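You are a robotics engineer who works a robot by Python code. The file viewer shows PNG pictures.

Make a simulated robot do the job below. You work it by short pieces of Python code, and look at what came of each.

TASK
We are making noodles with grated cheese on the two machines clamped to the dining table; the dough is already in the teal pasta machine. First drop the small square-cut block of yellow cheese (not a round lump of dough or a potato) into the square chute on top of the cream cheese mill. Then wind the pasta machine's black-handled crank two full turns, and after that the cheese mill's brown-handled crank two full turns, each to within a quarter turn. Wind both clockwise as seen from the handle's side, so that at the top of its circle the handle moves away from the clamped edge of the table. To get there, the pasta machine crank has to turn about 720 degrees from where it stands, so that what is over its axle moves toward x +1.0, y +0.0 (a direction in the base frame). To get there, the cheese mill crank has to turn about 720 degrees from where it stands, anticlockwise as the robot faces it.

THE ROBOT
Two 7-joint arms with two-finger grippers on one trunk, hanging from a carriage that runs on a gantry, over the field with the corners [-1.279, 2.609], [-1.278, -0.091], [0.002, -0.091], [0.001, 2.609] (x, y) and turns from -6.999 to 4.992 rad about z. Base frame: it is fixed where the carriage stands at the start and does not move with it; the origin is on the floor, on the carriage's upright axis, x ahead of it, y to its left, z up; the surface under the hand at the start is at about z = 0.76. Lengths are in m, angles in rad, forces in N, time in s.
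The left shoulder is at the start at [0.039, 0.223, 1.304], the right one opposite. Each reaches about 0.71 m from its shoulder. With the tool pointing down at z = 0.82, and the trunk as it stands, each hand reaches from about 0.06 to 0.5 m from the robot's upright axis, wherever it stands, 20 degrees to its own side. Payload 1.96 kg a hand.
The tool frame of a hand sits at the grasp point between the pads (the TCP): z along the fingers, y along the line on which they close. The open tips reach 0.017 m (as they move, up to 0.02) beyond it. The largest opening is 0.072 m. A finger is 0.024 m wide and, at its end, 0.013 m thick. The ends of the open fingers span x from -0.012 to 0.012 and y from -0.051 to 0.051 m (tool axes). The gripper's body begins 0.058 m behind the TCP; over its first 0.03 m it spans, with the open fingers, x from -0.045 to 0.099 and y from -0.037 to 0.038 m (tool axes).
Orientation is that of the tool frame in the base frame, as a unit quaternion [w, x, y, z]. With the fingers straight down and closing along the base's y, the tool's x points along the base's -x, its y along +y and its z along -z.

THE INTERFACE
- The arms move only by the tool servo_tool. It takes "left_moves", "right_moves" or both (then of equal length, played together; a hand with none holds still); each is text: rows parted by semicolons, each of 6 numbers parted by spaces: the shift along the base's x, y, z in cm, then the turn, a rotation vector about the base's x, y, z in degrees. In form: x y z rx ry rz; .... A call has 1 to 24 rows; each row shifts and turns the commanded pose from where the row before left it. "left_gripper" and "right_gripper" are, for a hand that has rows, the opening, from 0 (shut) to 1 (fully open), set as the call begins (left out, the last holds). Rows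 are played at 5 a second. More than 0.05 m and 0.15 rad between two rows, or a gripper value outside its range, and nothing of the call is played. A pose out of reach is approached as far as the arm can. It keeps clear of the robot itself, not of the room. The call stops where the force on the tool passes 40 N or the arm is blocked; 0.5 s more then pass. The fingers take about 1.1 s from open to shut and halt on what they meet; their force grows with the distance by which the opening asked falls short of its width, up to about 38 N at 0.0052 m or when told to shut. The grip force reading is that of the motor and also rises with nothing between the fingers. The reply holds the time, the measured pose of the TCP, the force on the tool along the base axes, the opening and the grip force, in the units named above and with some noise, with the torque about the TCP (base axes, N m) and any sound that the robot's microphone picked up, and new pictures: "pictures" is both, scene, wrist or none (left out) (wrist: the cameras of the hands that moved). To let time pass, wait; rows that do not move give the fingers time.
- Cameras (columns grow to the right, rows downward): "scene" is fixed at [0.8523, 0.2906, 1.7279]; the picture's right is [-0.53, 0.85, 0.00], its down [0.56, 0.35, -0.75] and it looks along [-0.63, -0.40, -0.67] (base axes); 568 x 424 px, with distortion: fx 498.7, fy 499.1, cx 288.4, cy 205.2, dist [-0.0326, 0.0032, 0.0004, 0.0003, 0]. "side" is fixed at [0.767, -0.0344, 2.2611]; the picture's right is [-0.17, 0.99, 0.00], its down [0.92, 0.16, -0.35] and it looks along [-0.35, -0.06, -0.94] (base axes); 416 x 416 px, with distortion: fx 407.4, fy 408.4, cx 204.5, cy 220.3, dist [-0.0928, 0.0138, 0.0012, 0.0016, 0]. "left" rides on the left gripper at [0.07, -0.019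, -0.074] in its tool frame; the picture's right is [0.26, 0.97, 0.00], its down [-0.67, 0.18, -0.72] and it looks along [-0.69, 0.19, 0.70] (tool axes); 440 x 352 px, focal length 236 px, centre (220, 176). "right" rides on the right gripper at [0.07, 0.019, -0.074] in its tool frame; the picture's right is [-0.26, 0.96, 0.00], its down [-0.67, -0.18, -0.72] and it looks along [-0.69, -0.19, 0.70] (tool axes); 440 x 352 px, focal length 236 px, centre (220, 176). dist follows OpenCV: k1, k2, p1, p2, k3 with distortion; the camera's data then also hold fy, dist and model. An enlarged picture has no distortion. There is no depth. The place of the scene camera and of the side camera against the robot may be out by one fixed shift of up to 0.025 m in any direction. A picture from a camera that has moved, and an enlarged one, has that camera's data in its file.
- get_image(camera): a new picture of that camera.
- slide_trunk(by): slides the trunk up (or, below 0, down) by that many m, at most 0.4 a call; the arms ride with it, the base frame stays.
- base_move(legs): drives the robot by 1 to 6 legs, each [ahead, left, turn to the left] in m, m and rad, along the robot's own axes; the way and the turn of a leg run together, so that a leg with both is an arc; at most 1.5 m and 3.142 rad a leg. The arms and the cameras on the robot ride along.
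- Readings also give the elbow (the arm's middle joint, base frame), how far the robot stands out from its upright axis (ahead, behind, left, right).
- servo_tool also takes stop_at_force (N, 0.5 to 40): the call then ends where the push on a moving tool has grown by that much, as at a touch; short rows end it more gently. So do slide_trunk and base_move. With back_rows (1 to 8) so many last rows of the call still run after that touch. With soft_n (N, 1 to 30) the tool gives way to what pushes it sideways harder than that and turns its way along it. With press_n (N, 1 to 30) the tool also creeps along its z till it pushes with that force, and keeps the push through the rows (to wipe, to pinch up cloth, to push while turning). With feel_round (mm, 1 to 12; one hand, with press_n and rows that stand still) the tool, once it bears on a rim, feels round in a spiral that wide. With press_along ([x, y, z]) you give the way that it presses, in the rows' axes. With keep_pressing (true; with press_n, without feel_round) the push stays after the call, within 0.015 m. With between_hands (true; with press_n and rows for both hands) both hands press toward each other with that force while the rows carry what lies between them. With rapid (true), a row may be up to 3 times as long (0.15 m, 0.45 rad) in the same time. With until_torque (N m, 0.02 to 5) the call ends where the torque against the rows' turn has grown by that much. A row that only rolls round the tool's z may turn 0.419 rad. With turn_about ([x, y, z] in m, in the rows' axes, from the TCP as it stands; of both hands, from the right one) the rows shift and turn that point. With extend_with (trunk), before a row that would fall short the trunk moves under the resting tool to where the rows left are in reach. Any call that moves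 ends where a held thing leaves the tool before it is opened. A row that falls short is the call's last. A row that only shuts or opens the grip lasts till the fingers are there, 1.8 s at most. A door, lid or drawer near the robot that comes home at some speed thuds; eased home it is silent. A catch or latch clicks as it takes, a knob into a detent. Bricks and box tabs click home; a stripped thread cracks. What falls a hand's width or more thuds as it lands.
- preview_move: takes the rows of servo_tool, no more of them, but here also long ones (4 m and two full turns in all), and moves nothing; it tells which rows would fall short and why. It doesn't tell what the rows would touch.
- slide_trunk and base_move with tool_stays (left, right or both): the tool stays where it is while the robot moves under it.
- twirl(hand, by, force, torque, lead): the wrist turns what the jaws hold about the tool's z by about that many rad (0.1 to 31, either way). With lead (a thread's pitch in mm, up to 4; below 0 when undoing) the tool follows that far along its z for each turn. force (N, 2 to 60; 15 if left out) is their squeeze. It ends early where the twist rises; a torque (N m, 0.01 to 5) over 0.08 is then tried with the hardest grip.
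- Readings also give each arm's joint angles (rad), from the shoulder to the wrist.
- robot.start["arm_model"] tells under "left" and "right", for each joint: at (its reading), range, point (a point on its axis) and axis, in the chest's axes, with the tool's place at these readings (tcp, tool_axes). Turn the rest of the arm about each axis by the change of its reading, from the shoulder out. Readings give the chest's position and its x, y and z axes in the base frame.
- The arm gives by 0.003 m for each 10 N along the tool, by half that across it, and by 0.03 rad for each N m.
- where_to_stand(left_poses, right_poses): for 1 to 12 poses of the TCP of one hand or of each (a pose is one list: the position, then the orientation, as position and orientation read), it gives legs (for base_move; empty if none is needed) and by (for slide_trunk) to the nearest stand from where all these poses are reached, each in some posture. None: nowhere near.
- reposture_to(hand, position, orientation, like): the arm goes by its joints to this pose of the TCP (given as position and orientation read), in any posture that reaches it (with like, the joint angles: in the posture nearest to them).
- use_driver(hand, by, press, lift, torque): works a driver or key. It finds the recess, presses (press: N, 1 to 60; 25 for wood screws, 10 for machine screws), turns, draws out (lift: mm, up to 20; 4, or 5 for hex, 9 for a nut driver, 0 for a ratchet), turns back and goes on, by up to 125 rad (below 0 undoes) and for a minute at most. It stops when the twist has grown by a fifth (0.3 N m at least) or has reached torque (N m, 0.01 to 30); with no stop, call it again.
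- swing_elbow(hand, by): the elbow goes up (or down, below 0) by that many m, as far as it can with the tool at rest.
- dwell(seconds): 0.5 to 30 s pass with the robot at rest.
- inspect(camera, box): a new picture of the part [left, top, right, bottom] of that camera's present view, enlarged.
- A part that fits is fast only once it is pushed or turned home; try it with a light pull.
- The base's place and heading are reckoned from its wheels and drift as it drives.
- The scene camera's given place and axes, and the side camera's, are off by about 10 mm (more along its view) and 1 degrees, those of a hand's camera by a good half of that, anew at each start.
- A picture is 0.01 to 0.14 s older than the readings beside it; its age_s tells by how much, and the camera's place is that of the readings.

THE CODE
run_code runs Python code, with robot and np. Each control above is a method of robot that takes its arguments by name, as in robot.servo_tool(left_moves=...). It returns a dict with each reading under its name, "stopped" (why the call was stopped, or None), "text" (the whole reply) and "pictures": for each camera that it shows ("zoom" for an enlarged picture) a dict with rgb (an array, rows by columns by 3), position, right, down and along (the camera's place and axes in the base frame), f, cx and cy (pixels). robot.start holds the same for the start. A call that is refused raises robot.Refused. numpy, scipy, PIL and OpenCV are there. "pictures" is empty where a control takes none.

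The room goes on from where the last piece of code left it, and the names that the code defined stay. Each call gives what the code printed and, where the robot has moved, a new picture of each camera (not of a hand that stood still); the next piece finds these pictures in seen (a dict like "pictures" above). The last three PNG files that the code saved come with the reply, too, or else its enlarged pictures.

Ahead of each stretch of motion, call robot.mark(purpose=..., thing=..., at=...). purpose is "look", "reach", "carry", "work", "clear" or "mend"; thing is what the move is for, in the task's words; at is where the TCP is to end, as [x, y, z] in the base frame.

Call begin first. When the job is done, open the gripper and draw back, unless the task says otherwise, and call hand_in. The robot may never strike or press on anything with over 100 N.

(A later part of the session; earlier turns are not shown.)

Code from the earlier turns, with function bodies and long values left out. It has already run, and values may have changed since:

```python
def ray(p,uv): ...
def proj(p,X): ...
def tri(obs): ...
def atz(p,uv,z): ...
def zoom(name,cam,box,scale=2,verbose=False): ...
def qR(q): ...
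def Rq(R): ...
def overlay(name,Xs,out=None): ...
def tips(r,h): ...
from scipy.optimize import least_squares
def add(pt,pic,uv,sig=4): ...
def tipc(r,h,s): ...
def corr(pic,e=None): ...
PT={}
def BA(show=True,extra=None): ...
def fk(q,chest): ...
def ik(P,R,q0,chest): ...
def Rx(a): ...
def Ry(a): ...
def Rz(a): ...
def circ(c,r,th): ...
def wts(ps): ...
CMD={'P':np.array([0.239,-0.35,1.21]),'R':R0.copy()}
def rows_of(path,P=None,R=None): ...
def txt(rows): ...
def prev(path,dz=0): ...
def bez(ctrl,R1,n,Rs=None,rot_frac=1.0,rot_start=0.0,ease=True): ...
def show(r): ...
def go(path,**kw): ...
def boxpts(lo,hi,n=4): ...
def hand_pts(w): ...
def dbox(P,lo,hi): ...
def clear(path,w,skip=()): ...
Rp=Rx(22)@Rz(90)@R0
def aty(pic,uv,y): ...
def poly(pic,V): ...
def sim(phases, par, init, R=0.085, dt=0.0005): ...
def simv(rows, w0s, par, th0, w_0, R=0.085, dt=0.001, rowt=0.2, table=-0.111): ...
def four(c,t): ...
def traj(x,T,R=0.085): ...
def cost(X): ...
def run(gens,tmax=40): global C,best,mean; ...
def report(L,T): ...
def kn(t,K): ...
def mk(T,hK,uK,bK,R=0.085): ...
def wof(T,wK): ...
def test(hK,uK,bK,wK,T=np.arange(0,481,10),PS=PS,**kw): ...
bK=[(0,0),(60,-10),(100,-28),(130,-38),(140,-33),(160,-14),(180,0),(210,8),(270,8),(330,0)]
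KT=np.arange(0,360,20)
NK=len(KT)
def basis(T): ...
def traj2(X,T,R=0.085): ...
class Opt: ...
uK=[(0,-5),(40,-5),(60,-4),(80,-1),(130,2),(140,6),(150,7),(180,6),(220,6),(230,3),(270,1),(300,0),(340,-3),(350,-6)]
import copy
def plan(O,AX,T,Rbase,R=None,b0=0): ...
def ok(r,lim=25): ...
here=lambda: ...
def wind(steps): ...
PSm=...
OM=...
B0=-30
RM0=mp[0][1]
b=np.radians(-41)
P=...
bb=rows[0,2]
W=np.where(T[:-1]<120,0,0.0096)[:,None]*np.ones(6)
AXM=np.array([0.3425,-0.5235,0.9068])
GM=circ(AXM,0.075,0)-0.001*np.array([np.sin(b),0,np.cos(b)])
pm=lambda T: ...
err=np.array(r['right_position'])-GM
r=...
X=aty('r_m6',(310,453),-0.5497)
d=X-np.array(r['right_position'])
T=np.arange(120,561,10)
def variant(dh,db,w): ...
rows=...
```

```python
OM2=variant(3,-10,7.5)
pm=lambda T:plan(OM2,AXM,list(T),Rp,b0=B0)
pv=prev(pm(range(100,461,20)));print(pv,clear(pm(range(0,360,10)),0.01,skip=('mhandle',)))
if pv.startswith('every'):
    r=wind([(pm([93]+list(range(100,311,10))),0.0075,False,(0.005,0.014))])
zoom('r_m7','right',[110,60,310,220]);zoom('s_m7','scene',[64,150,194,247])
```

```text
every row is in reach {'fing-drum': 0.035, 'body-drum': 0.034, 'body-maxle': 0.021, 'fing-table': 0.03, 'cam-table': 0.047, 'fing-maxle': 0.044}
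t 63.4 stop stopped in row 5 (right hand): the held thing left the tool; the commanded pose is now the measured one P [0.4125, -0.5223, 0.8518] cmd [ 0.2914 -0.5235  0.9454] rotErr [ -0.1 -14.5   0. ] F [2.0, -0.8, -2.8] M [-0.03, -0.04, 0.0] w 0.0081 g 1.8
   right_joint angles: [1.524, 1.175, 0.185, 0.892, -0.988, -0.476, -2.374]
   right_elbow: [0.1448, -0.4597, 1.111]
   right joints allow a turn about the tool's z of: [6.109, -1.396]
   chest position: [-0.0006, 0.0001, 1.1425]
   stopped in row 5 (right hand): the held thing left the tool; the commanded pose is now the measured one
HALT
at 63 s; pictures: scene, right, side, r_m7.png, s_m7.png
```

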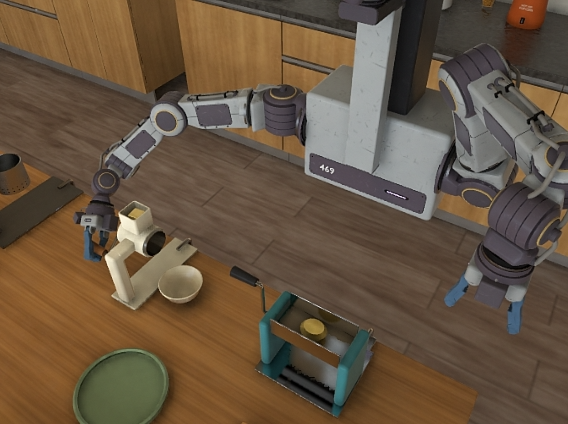

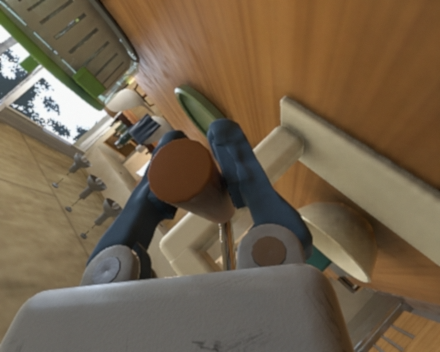

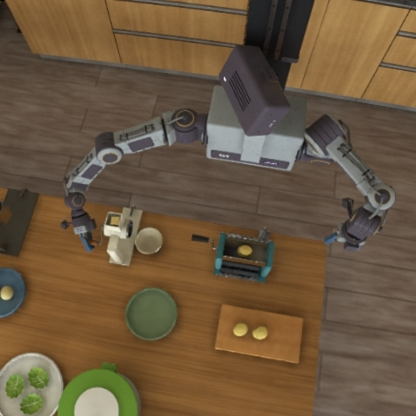

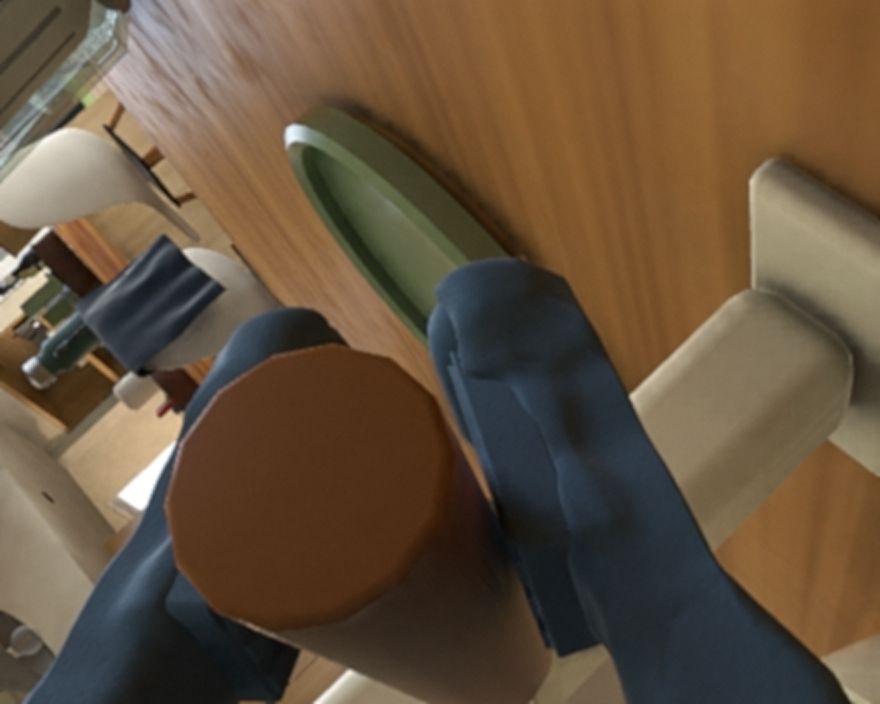

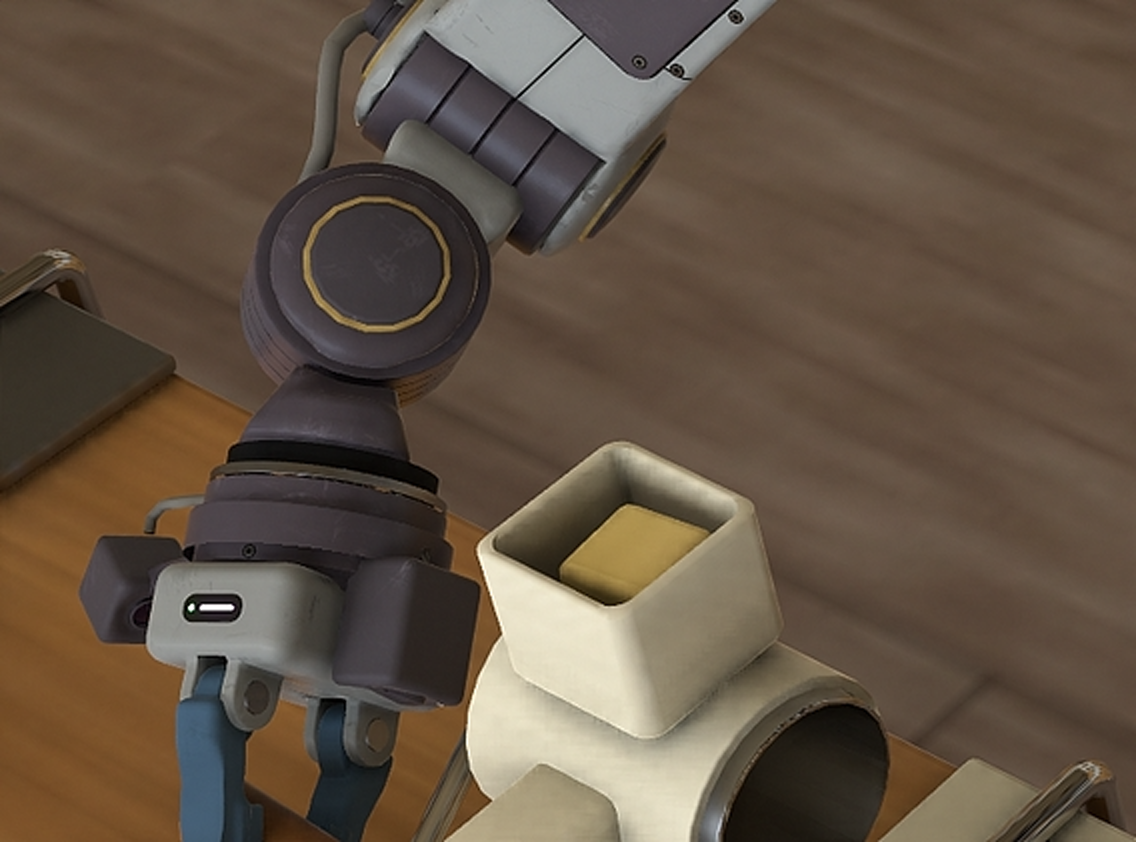

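```python
CMD['P']=np.array(r['right_position']);CMD['R']=qR(r['right_orientation'])
X=aty('r_m7',(309,488),-0.5497);d=X-CMD['P'];print(X,np.degrees(np.arctan2(X[0]-AXM[0],X[2]-AXM[2])),np.hypot(X[0]-AXM[0],X[2]-AXM[2]),Ry(53)@d)
class Opt2(Opt):
    def cost(s,X):
        L=s.simu(X);k=s.PS.shape[1]
        b=np.repeat(traj2(X,s.T,s.R)[1:,2],k,1)
        Fu=L[:,3]*np.cos(b)-L[:,4]*np.sin(b)
        Nmin=L[:,7]*52/(52-L[:,1])-np.abs(Fu)/2*1.2
        sel=s.idx(s.T)==1
        c=L[2:,5].max(0)*0.6+0.6*L[:,5].mean(0)+4*np.maximum(0,-6-L[:,1].min(0))+3*np.maximum(0,L[:,1].max(0)-18)+2*np.maximum(0,7-Nmin[sel].min(0))
        c=np.nan_to_num(c,nan=1e4).reshape(X.shape[1],-1)
        d2=lambda A:((np.roll(A,1,0)+np.roll(A,-1,0)-2*A)**2).sum(0)
        B=X[2*NK:3*NK]
        return 0.5*c.mean(1)+0.5*c.max(1)+0.006*d2(X[:NK])+0.006*d2(X[NK:2*NK])+0.004*d2(B)+0.0001*(B**2).sum(0)+np.maximum(0,s.bmin-B).sum(0)+np.maximum(0,B-s.bmax).sum(0)
PS3=np.array([(0.85,0.32,0.04,0,0,1700,0),(1.0,0.28,0.04,0.0012,0.0012,1900,0.0002),(0.72,0.4,0.06,-0.0012,0.0012,1500,-0.0005),(0.8,0.4,0.06,0.0012,-0.0012,1500,-0.0003),(0.95,0.35,0.06,-0.0012,-0.0012,1900,0.0),(0.8,0.22,0.02,0,0,1600,-0.0005)]).T
O5=Opt2([50,120,340],[0,6,26],uK,uK,bK,R=0.075,table=-0.144,PS=PS3,bmin=-36,bmax=0);O5.m[:3*NK]=OM2.m[:3*NK];O5.T=np.arange(0,601,10)
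O5.run(50)
L=O5.simu(O5.m[:,None],0.2);report(L[10:56],O5.T[11:])
```

```text
[ 0.39802612 -0.5497      0.85887629] 130.7969551995996 0.07334734029803315 [-0.00305922 -0.0274      0.01581797]
42 20.6 
h [10.  7.  5.  4.  6.  8. 12. 12. 11.  8.  7.  7.  9. 10. 12. 13. 13. 13.] 
u [ -3.  -8. -11.  -9.  -2.   3.   5.   6.   6.   5.   4.   2.  -1.  -4.  -4.  -2.  -1.  -1.] 
b [ -9. -14. -19. -24. -23. -19. -15. -14. -16. -19. -21. -20. -19. -16. -12.  -8.  -6.  -7.] w [-1.7  6.2 26.3]
110 th 111..113 h 3..5 w 14 Fmax [10. 11. 10. 11. 12.  8.] F0 [ 2. 10.] clr 85 g [38. 38. 38. 38. 38. 38.]
120 th 121..123 h 5..7 w 13 Fmax [10. 11. 10. 11. 11.  8.] F0 [ 3. 10.] clr 72 g [38. 38. 38. 38. 38. 38.]
130 th 131..132 h 7..9 w 12 Fmax [10. 11. 10. 11. 11.  8.] F0 [5. 9.] clr 60 g [38. 38. 33. 31. 35. 33.]
140 th 140..142 h 8..11 w 11 Fmax [10. 11. 10. 10. 11.  8.] F0 [7. 7.] clr 50 g [34. 38. 27. 25. 29. 27.]
150 th 149..151 h 10..13 w 10 Fmax [10. 11. 10.  9. 11.  7.] F0 [9. 3.] clr 41 g [27. 33. 21. 19. 22. 20.]
160 th 159..162 h 12..15 w 9 Fmax [10. 12. 11.  9. 12.  8.] F0 [10. -3.] clr 34 g [20. 26. 14. 11. 15. 13.]
170 th 169..173 h 15..17 w 8 Fmax [14. 16. 14. 12. 16. 11.] F0 [ 10. -11.] clr 29 g [13. 18.  7.  4.  7.  6.]
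180 th 181..184 h 15..17 w 7 Fmax [16. 21. 14. 13. 16. 11.] F0 [  8. -13.] clr 28 g [ 9. 12.  9.  6.  8.  8.]
190 th 191..194 h 14..17 w 8 Fmax [15. 20. 14. 12. 15. 11.] F0 [  6. -12.] clr 29 g [10. 13.  9.  7.  8.  8.]
200 th 201..205 h 15..17 w 7 Fmax [14. 19. 13. 12. 13. 10.] F0 [  5. -10.] clr 31 g [ 9. 13.  9.  7.  7.  7.]
210 th 211..215 h 15..17 w 7 Fmax [12. 17. 11. 11. 11.  8.] F0 [  3. -10.] clr 35 g [ 9. 13.  9.  8.  6.  7.]
220 th 220..225 h 14..17 w 7 Fmax [11. 15. 10. 11. 10.  8.] F0 [  2. -10.] clr 41 g [ 9. 13.  9.  9.  6.  7.]
230 th 229..234 h 14..17 w 8 Fmax [11. 15. 10. 11.  9.  8.] F0 [  1. -10.] clr 48 g [10. 13. 10. 11.  6.  8.]
240 th 238..243 h 14..17 w 8 Fmax [11. 15. 10. 12.  9.  8.] F0 [ -0. -10.] clr 57 g [11. 14. 12. 13.  7.  9.]
250 th 247..252 h 13..16 w 8 Fmax [11. 15. 11. 14. 10.  9.] F0 [ -2. -11.] clr 67 g [12. 15. 13. 16.  9. 10.]
260 th 255..262 h 12..16 w 8 Fmax [11. 15. 12. 15. 11.  9.] F0 [ -6. -10.] clr 78 g [12. 14. 14. 19. 10. 10.]
270 th 265..273 h 12..17 w 8 Fmax [11. 13. 11. 15. 11.  9.] F0 [-2. -9.] clr 90 g [10. 12. 13. 19. 10.  8.]
280 th 276..283 h 13..17 w 7 Fmax [10. 11. 11. 15. 10.  8.] F0 [-1. -8.] clr 103 g [ 9. 10. 12. 17.  9.  7.]
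290 th 286..293 h 14..18 w 7 Fmax [ 9. 10. 10. 14.  9.  7.] F0 [-7. -6.] clr 116 g [ 8.  8. 11. 15.  9.  6.]
300 th 296..303 h 14..18 w 7 Fmax [ 8.  8. 10. 13.  9.  6.] F0 [-6. -6.] clr 129 g [ 8.  7. 12. 13.  9.  5.]
310 th 306..312 h 13..18 w 7 Fmax [ 9.  9. 10. 11. 10.  6.] F0 [-2. -9.] clr 141 g [ 9.  8. 13. 12. 10.  6.]
320 th 316..321 h 13..17 w 8 Fmax [ 9. 11. 10. 11. 11.  6.] F0 [-4. -9.] clr 152 g [10.  9. 13. 11. 11.  7.]
330 th 326..330 h 13..17 w 8 Fmax [10. 12. 10. 10. 11.  6.] F0 [-5. -9.] clr 161 g [11. 11. 13. 10. 11.  7.]
340 th 336..339 h 13..16 w 8 Fmax [10. 13. 10. 10. 11.  7.] F0 [-7. -9.] clr 169 g [12. 13. 13. 10. 12.  8.]
350 th 345..349 h 11..13 w 21 Fmax [10. 13. 10.  9. 11.  6.] F0 [-3. -4.] clr 175 g [-41. -39. -40. -43. -41. -45.]
360 th 355..359 h 9..11 w 27 Fmax [5. 5. 6. 7. 6. 3.] F0 [-5. -1.] clr 181 g [1. 1. 2. 2. 2. 1.]
370 th 366..370 h 6..9 w 27 Fmax [5. 5. 7. 7. 7. 4.] F0 [-5.  1.] clr 184 g [2. 2. 2. 2. 2. 1.]
380 th 379..383 h 4..7 w 27 Fmax [6. 5. 7. 7. 7. 4.] F0 [-5.  0.] clr 183 g [2. 2. 3. 2. 2. 1.]
390 th 391..395 h 1..3 w 27 Fmax [6. 8. 7. 7. 7. 5.] F0 [-7. -2.] clr 178 g [3. 4. 3. 3. 3. 2.]
400 th 402..405 h -2..0 w 27 Fmax [ 9. 12.  9.  9.  8.  8.] F0 [-10.  -3.] clr 171 g [5. 7. 4. 5. 4. 4.]
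410 th 413..416 h -4..-2 w 27 Fmax [11. 14. 10. 11. 10.  9.] F0 [-12.  -2.] clr 163 g [6. 8. 4. 5. 5. 5.]
420 th 422..425 h -5..-3 w 18 Fmax [16. 21. 14. 16. 16. 15.] F0 [-18.   3.] clr 153 g [38. 38. 38. 38. 38. 38.]
430 th 430..432 h -4..-2 w 18 Fmax [17. 21. 14. 16. 16. 15.] F0 [-13.   7.] clr 143 g [38. 38. 38. 38. 38. 38.]
440 th 440..442 h -2..0 w 17 Fmax [14. 18. 13. 15. 14. 13.] F0 [-7.  9.] clr 129 g [38. 38. 38. 38. 38. 38.]
450 th 450..452 h -0..2 w 16 Fmax [11. 14. 10. 12. 12. 10.] F0 [-2. 10.] clr 115 g [38. 38. 38. 38. 38. 38.]
460 th 460..462 h 1..4 w 15 Fmax [10. 12. 10. 11. 11.  8.] F0 [ 2. 10.] clr 100 g [38. 38. 38. 38. 38. 38.]
470 th 471..473 h 3..5 w 14 Fmax [10. 11. 10. 11. 12.  8.] F0 [ 2. 10.] clr 85 g [38. 38. 38. 38. 38. 38.]
480 th 481..483 h 5..7 w 13 Fmax [10. 11. 10. 11. 11.  8.] F0 [ 3. 10.] clr 72 g [38. 38. 38. 38. 38. 38.]
490 th 491..492 h 7..9 w 12 Fmax [10. 11. 10. 11. 11.  8.] F0 [5. 9.] clr 60 g [38. 38. 33. 32. 35. 33.]
500 th 500..502 h 8..11 w 11 Fmax [10. 11. 10. 10. 11.  8.] F0 [7. 7.] clr 50 g [34. 38. 27. 26. 29. 27.]
510 th 509..511 h 10..13 w 10 Fmax [10. 11. 10.  9. 11.  7.] F0 [9. 3.] clr 41 g [27. 33. 21. 20. 22. 20.]
520 th 519..522 h 12..15 w 9 Fmax [10. 12. 11.  9. 12.  8.] F0 [10. -3.] clr 34 g [20. 26. 14. 13. 14. 13.]
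530 th 529..533 h 15..17 w 8 Fmax [14. 16. 14. 12. 16. 11.] F0 [ 10. -11.] clr 29 g [13. 19.  7.  5.  7.  6.]
540 th 541..544 h 15..17 w 7 Fmax [16. 21. 14. 13. 16. 11.] F0 [  8. -13.] clr 28 g [ 9. 12.  9.  6.  8.  8.]
550 th 551..554 h 14..17 w 8 Fmax [15. 20. 14. 12. 15. 11.] F0 [  6. -12.] clr 29 g [10. 13.  9.  7.  8.  8.]
560 th 561..565 h 15..17 w 7 Fmax [14. 19. 13. 12. 13. 10.] F0 [  5. -10.] clr 31 g [ 9. 13.  9.  7.  7.  7.]
at 63 s; pictures: none, as the robot has not moved
```

```python
O6=copy.deepcopy(O5);O6.m[:NK]-=1.7
O6.m[2*NK:3*NK]+=kn(KT,[(0,0),(120,0),(160,-7),(180,-3),(200,0)])
path=plan(O6,AXM,list(range(140,311,10)),Rp,b0=B0)
pm=lambda T:plan(O5,AXM,list(T),Rp,b0=B0)
pv=prev(path[::3]+pm(range(320,721,25)));print(pv,np.round(rows_of(path)[0],1))
robot.mark(purpose='work',thing="cheese mill's brown-handled crank",at=[0.345,-0.5235,0.976])
if pv.startswith('every'): r=go(path)
zoom('r_m8','right',[110,60,310,220]);zoom('s_m8','scene',[64,150,194,247])
```

```text
every row is in reach [-1.9 -0.1 -1.2  0.1  0.2 -0. ]
t 67.7 stop None P [0.2911, -0.5231, 0.9429] cmd [ 0.2926 -0.5235  0.947 ] rotErr [-0.3  0.4  0.1] F [-1.1, 4.2, -7.8] M [-0.07, 0.15, -0.05] w 0.0089 g 11.2
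   right_joint angles: [2.494, 0.885, -1.124, 1.484, -1.199, -0.508, -2.302]
   right_elbow: [0.1362, -0.4397, 1.2535]
   right joints allow a turn about the tool's z of: [5.585, -0.698]
   chest position: [-0.0008, 0.0008, 1.1436]
at 68 s; pictures: scene, right, side, r_m8.png, s_m8.png
```

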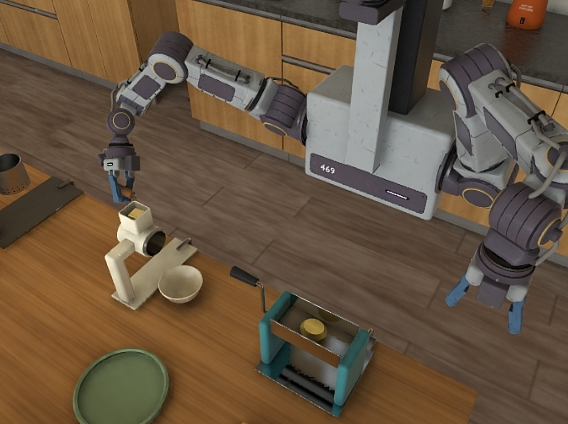

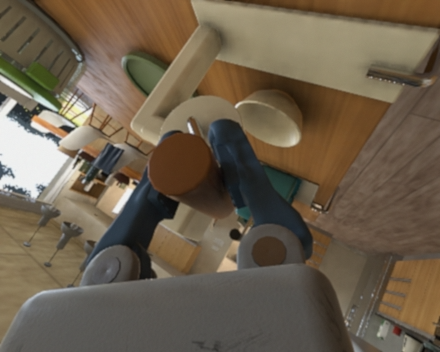

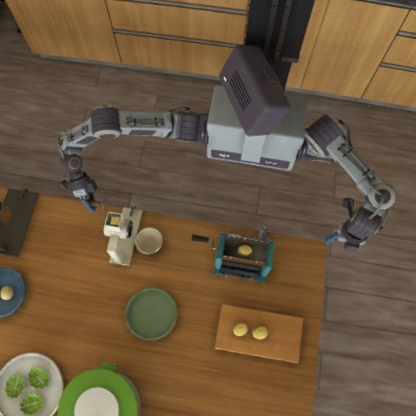

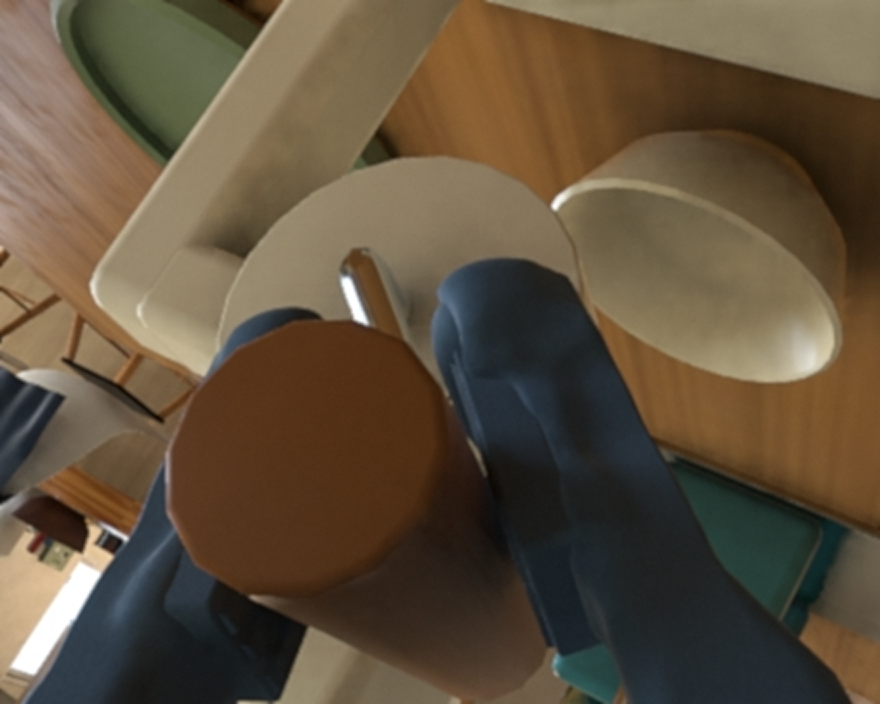

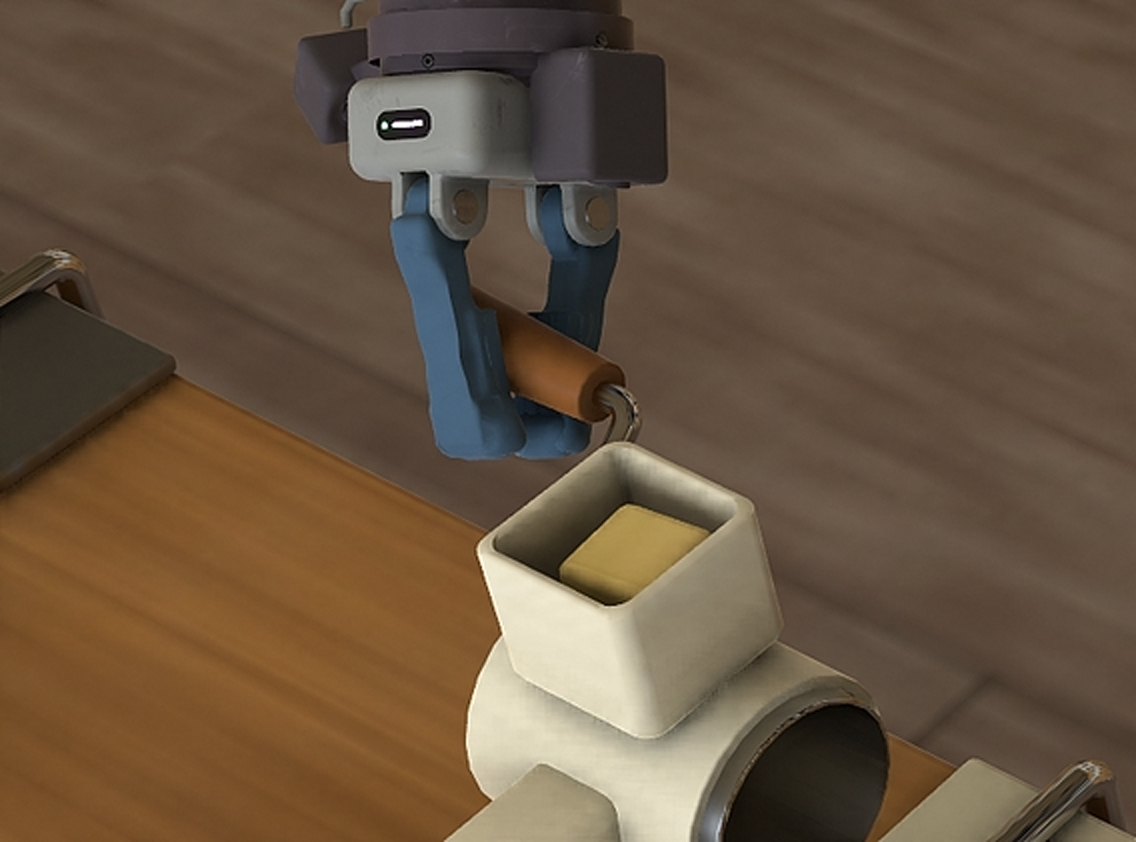

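```python
def go(path,**kw):
    r=robot.servo_tool(right_moves=txt(rows_of(path)),**kw)
    if r['stopped']: CMD['P'],CMD['R']=np.array(r['right_position']),qR(r['right_orientation'])
    else: CMD['P'],CMD['R']=np.array(path[-1][0],float),path[-1][1]
    show(r);return r
r=wind([(pm(range(320,381,10)),0.026,False,(0.022,0.03)),
        (pm(range(390,451,10)),0.0,True,(0.007,0.018)),
        (pm(range(460,671,10)),0.005,False,(0.004,0.012)),
        (pm([680,690,700,710,719]),0.026,False,(0.022,0.03))])
zoom('r_m9','right',[110,60,310,220]);zoom('s_m9','scene',[54,155,184,252])
```

```text
t 69.7 stop None P [0.3707, -0.5244, 0.9807] cmd [ 0.3782 -0.5235  0.9834] rotErr [-0.1  0.8  0.2] F [-8.8, -0.7, -8.8] M [-0.11, 0.13, 0.07] w 0.0272 g 5.8
   right_joint angles: [2.496, 0.963, -0.878, 1.318, -1.176, -0.438, -2.251]
   right_elbow: [0.131, -0.4477, 1.2373]
   right joints allow a turn about the tool's z of: [5.585, -0.873]
   chest position: [-0.0027, 0.0006, 1.1443]
t 72.5 stop None P [0.4223, -0.5234, 0.8998] cmd [ 0.4221 -0.5235  0.8947] rotErr [0.2 0.1 0.3] F [1.1, 2.0, 9.5] M [0.11, 0.42, 0.11] w 0.01 g 38.2
   right_joint angles: [1.957, 1.075, -0.251, 0.99, -0.955, -0.546, -2.211]
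   right_elbow: [0.1596, -0.4548, 1.1657]
   right joints allow a turn about the tool's z of: [6.109, -1.222]
   chest position: [0.0006, -0.0005, 1.1438]
t 77.5 stop None P [0.2937, -0.5222, 0.9426] cmd [ 0.2936 -0.5235  0.9456] rotErr [0.2 0.1 0. ] F [3.8, 1.2, -7.8] M [-0.06, 0.16, -0.01] w 0.0068 g 13.8
   right_joint angles: [2.515, 0.902, -1.112, 1.482, -1.173, -0.524, -2.313]
   right_elbow: [0.1341, -0.4422, 1.2503]
   right joints allow a turn about the tool's z of: [5.585, -0.698]
   chest position: [-0.0003, 0.0012, 1.1438]
t 79.1 stop None P [0.3474, -0.5237, 0.9834] cmd [ 0.3522 -0.5235  0.985 ] rotErr [ 0.2  0.1 -0.1] F [-4.2, -0.6, -6.5] M [0.05, -0.01, -0.03] w 0.0266 g 3.2
   right_joint angles: [2.569, 0.911, -0.995, 1.391, -1.176, -0.49, -2.238]
   right_elbow: [0.1287, -0.4478, 1.2512]
   right joints allow a turn about the tool's z of: [5.411, -0.873]
   chest position: [-0.0026, 0.0006, 1.1439]
at 79 s; pictures: scene, right, side, r_m9.png, s_m9.png
```

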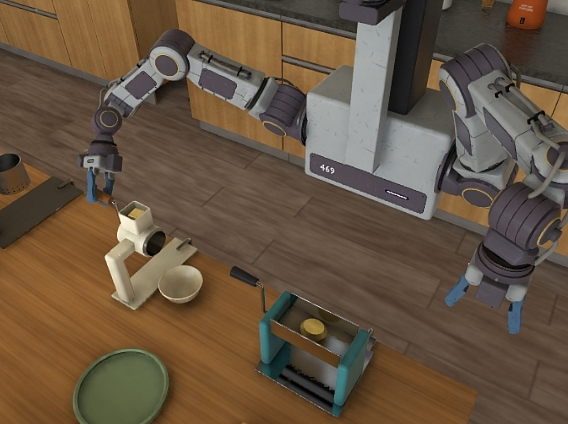

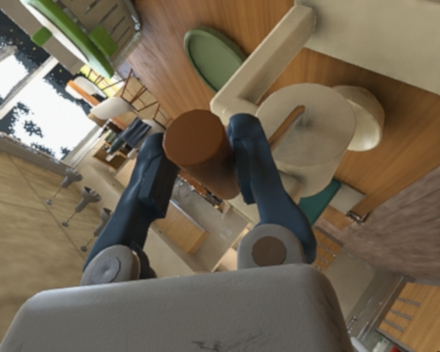

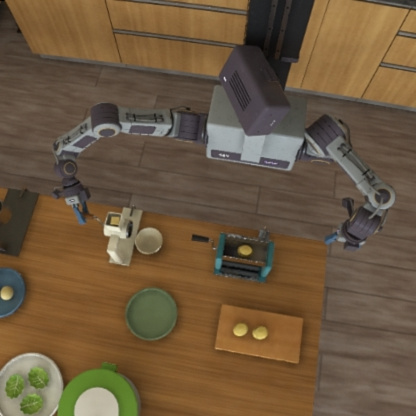

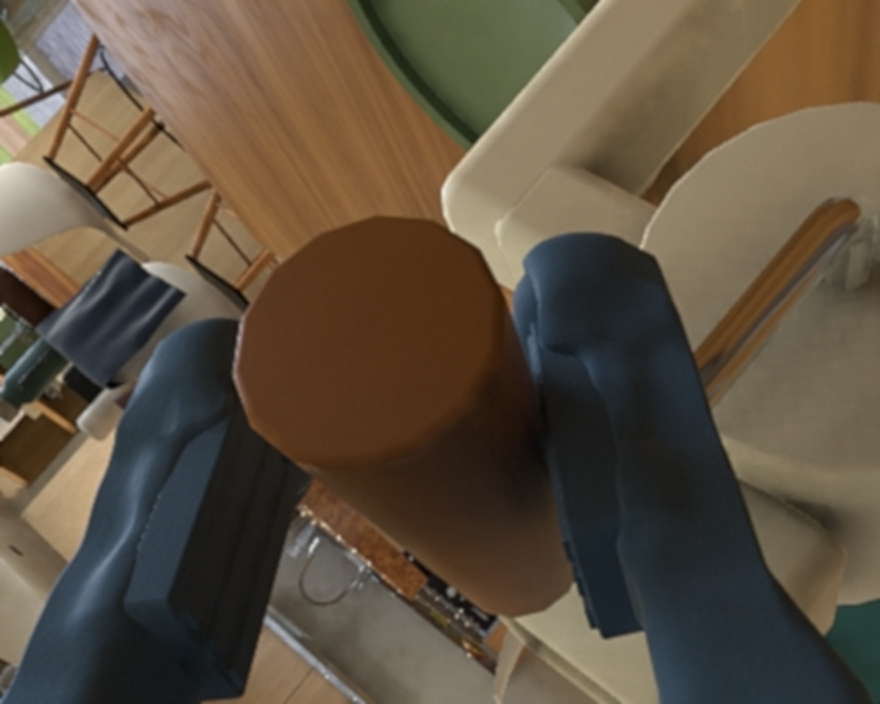

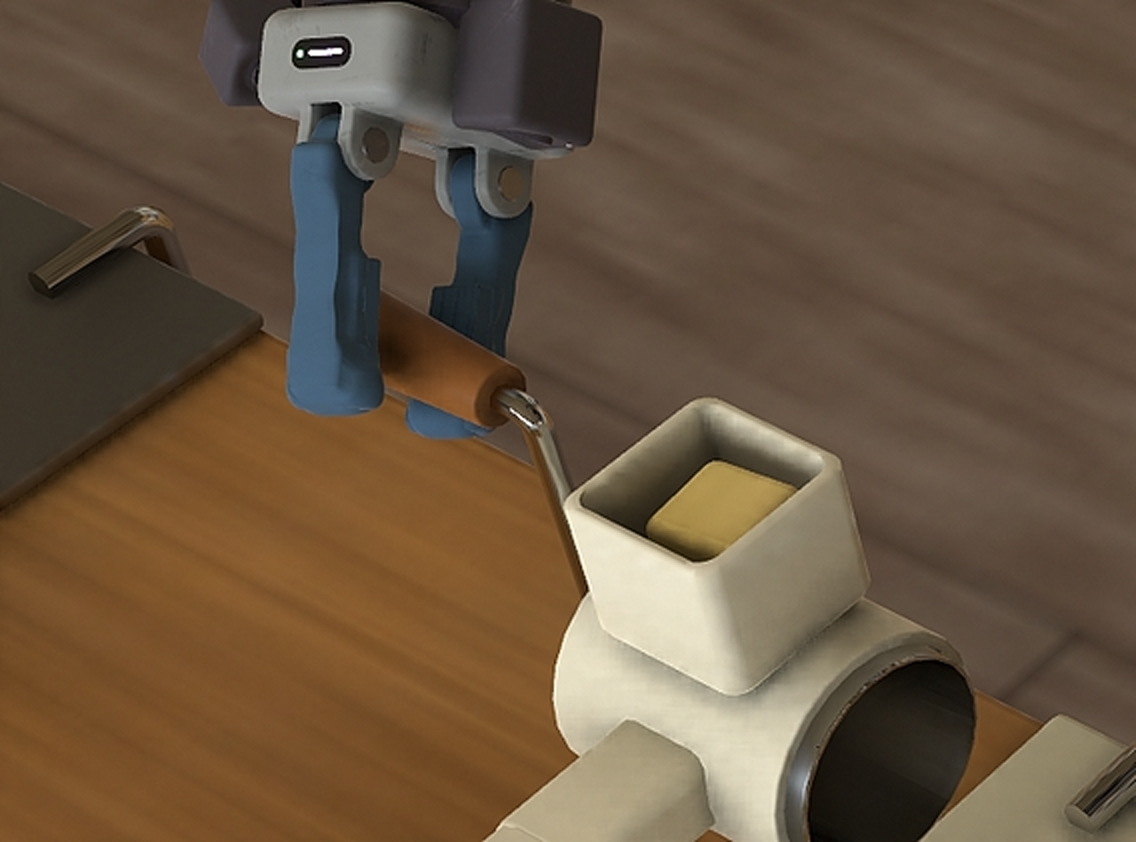

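```python
end=np.array([0.27,-0.535,1.075])
path=bez([GM-0.03*CMD['R'][:,2],end],CMD['R'],8)
pv=prev(path);print(pv)
robot.mark(purpose='clear',thing="cheese mill's brown-handled crank",at=[float(v) for v in end])
if pv.startswith('every'): r=go(path,right_gripper=1.0)
zoom('s_mf','scene',[84,182,178,252]);zoom('s_pf','scene',[222,258,316,328]);zoom('d_f','side',[60,160,316,416])
```

```text
every row is in reach
t 81.3 stop None P [0.2694, -0.5358, 1.0736] cmd [ 0.27  -0.535  1.075] rotErr [ 0.1 -0.2  0.1] F [-0.5, -0.8, 0.0] M [0.01, 0.03, -0.02] w 0.0716 g 0.0
   right_joint angles: [2.965, 0.773, -1.415, 1.484, -1.374, -0.7, -2.155]
   right_elbow: [0.0725, -0.4264, 1.3087]
   right joints allow a turn about the tool's z of: [5.061, -0.873]
   chest position: [-0.0005, 0.0002, 1.1434]
at 81 s; pictures: scene, right, side, s_mf.png, s_pf.png, d_f.png
```

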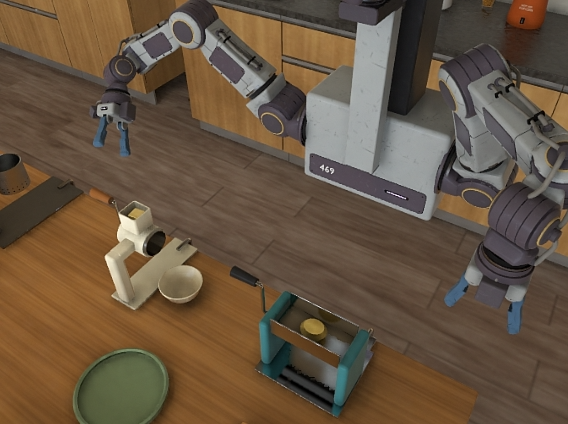

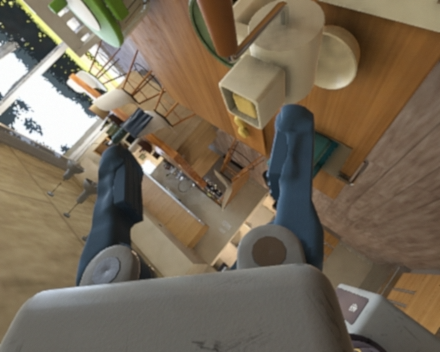

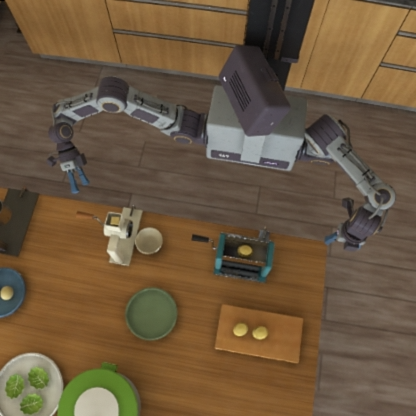

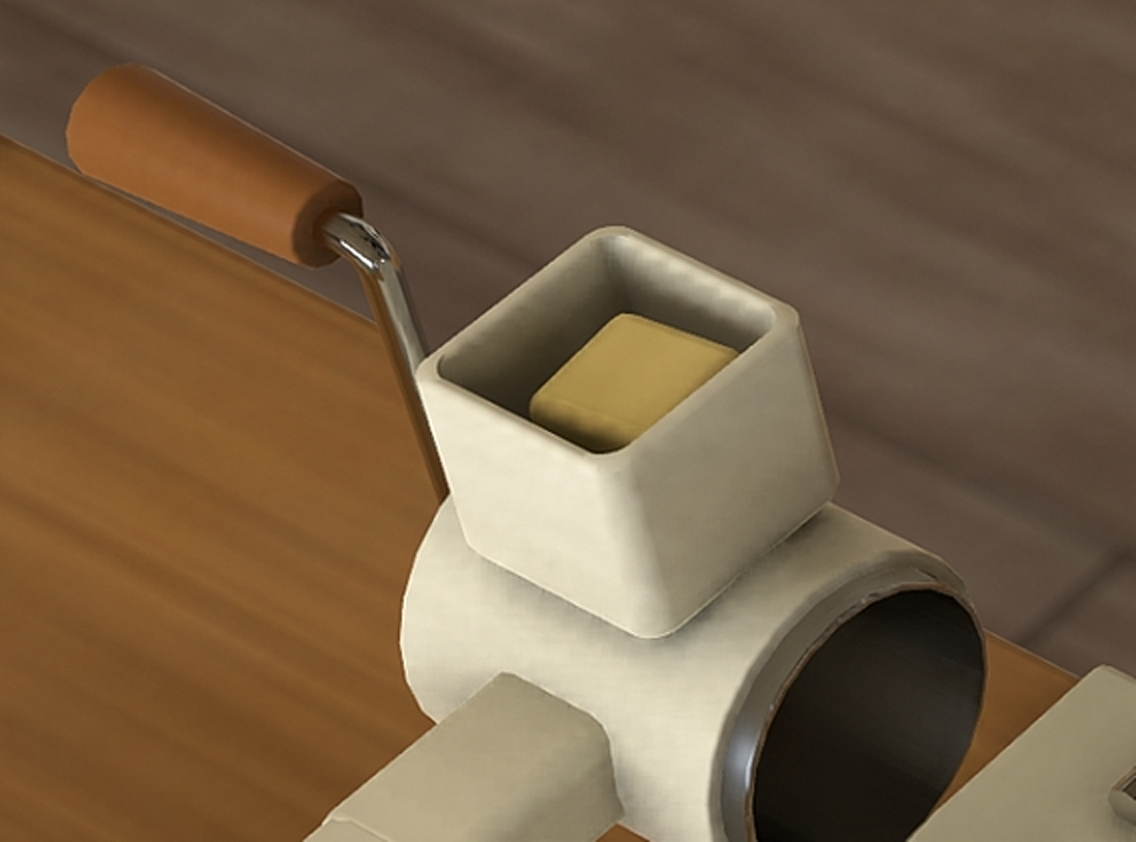

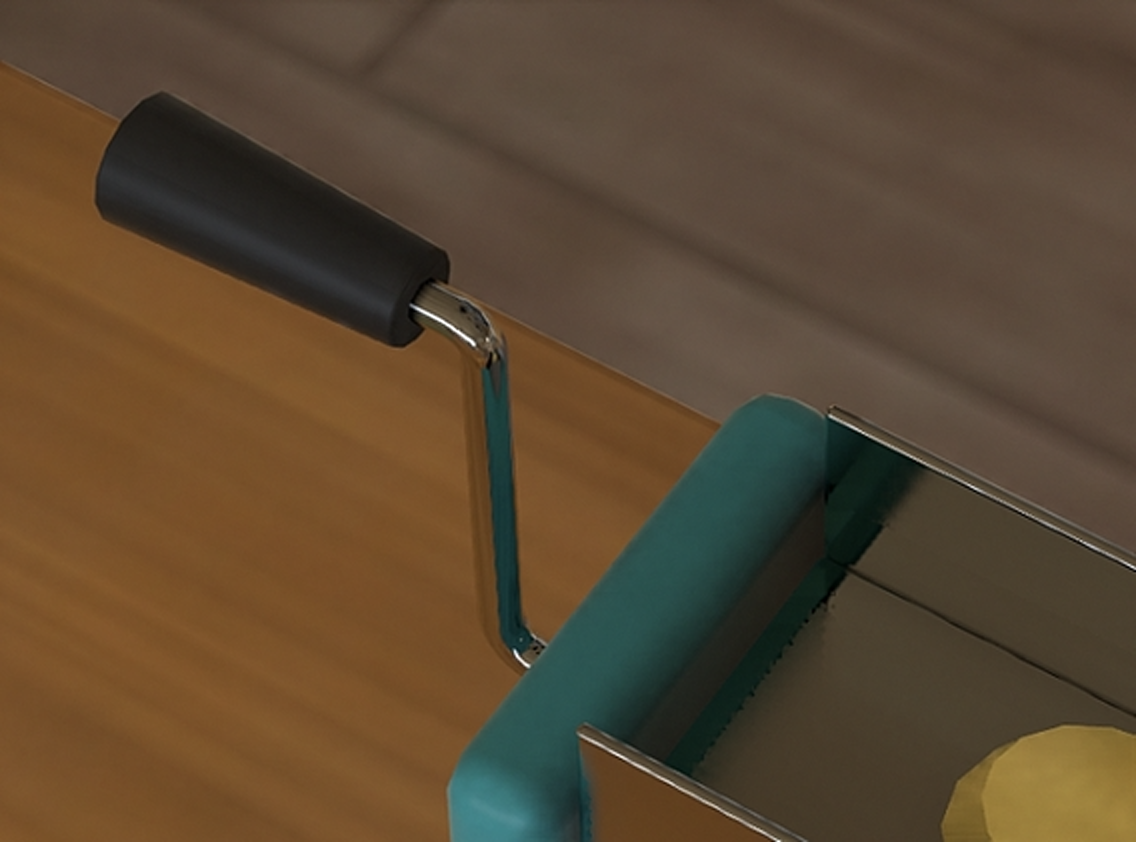

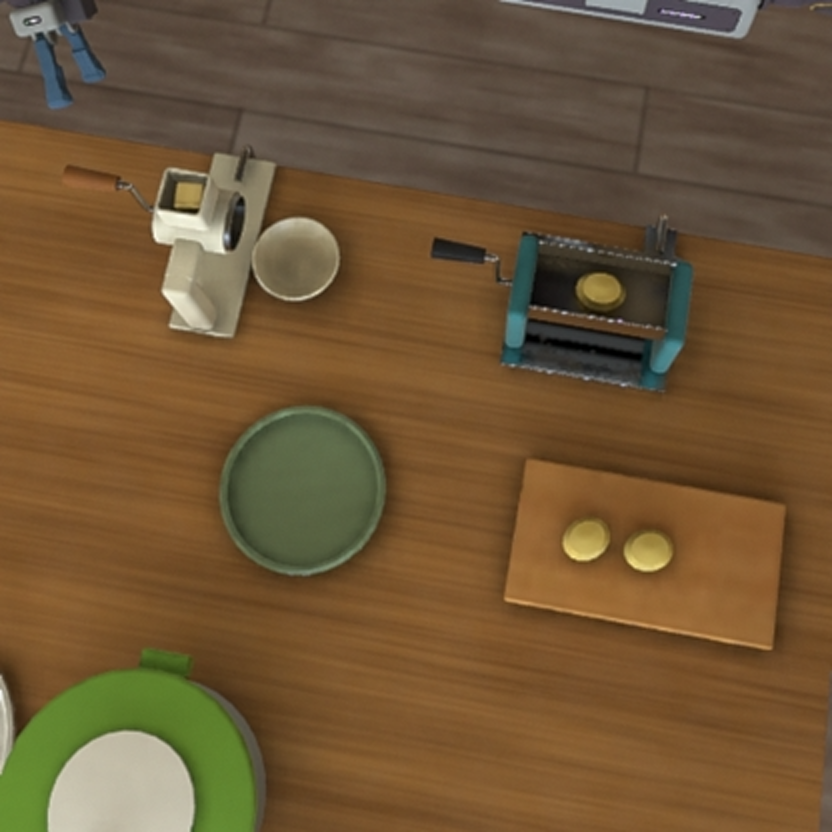

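Request:
hand_in()

```text
Handed in.
```

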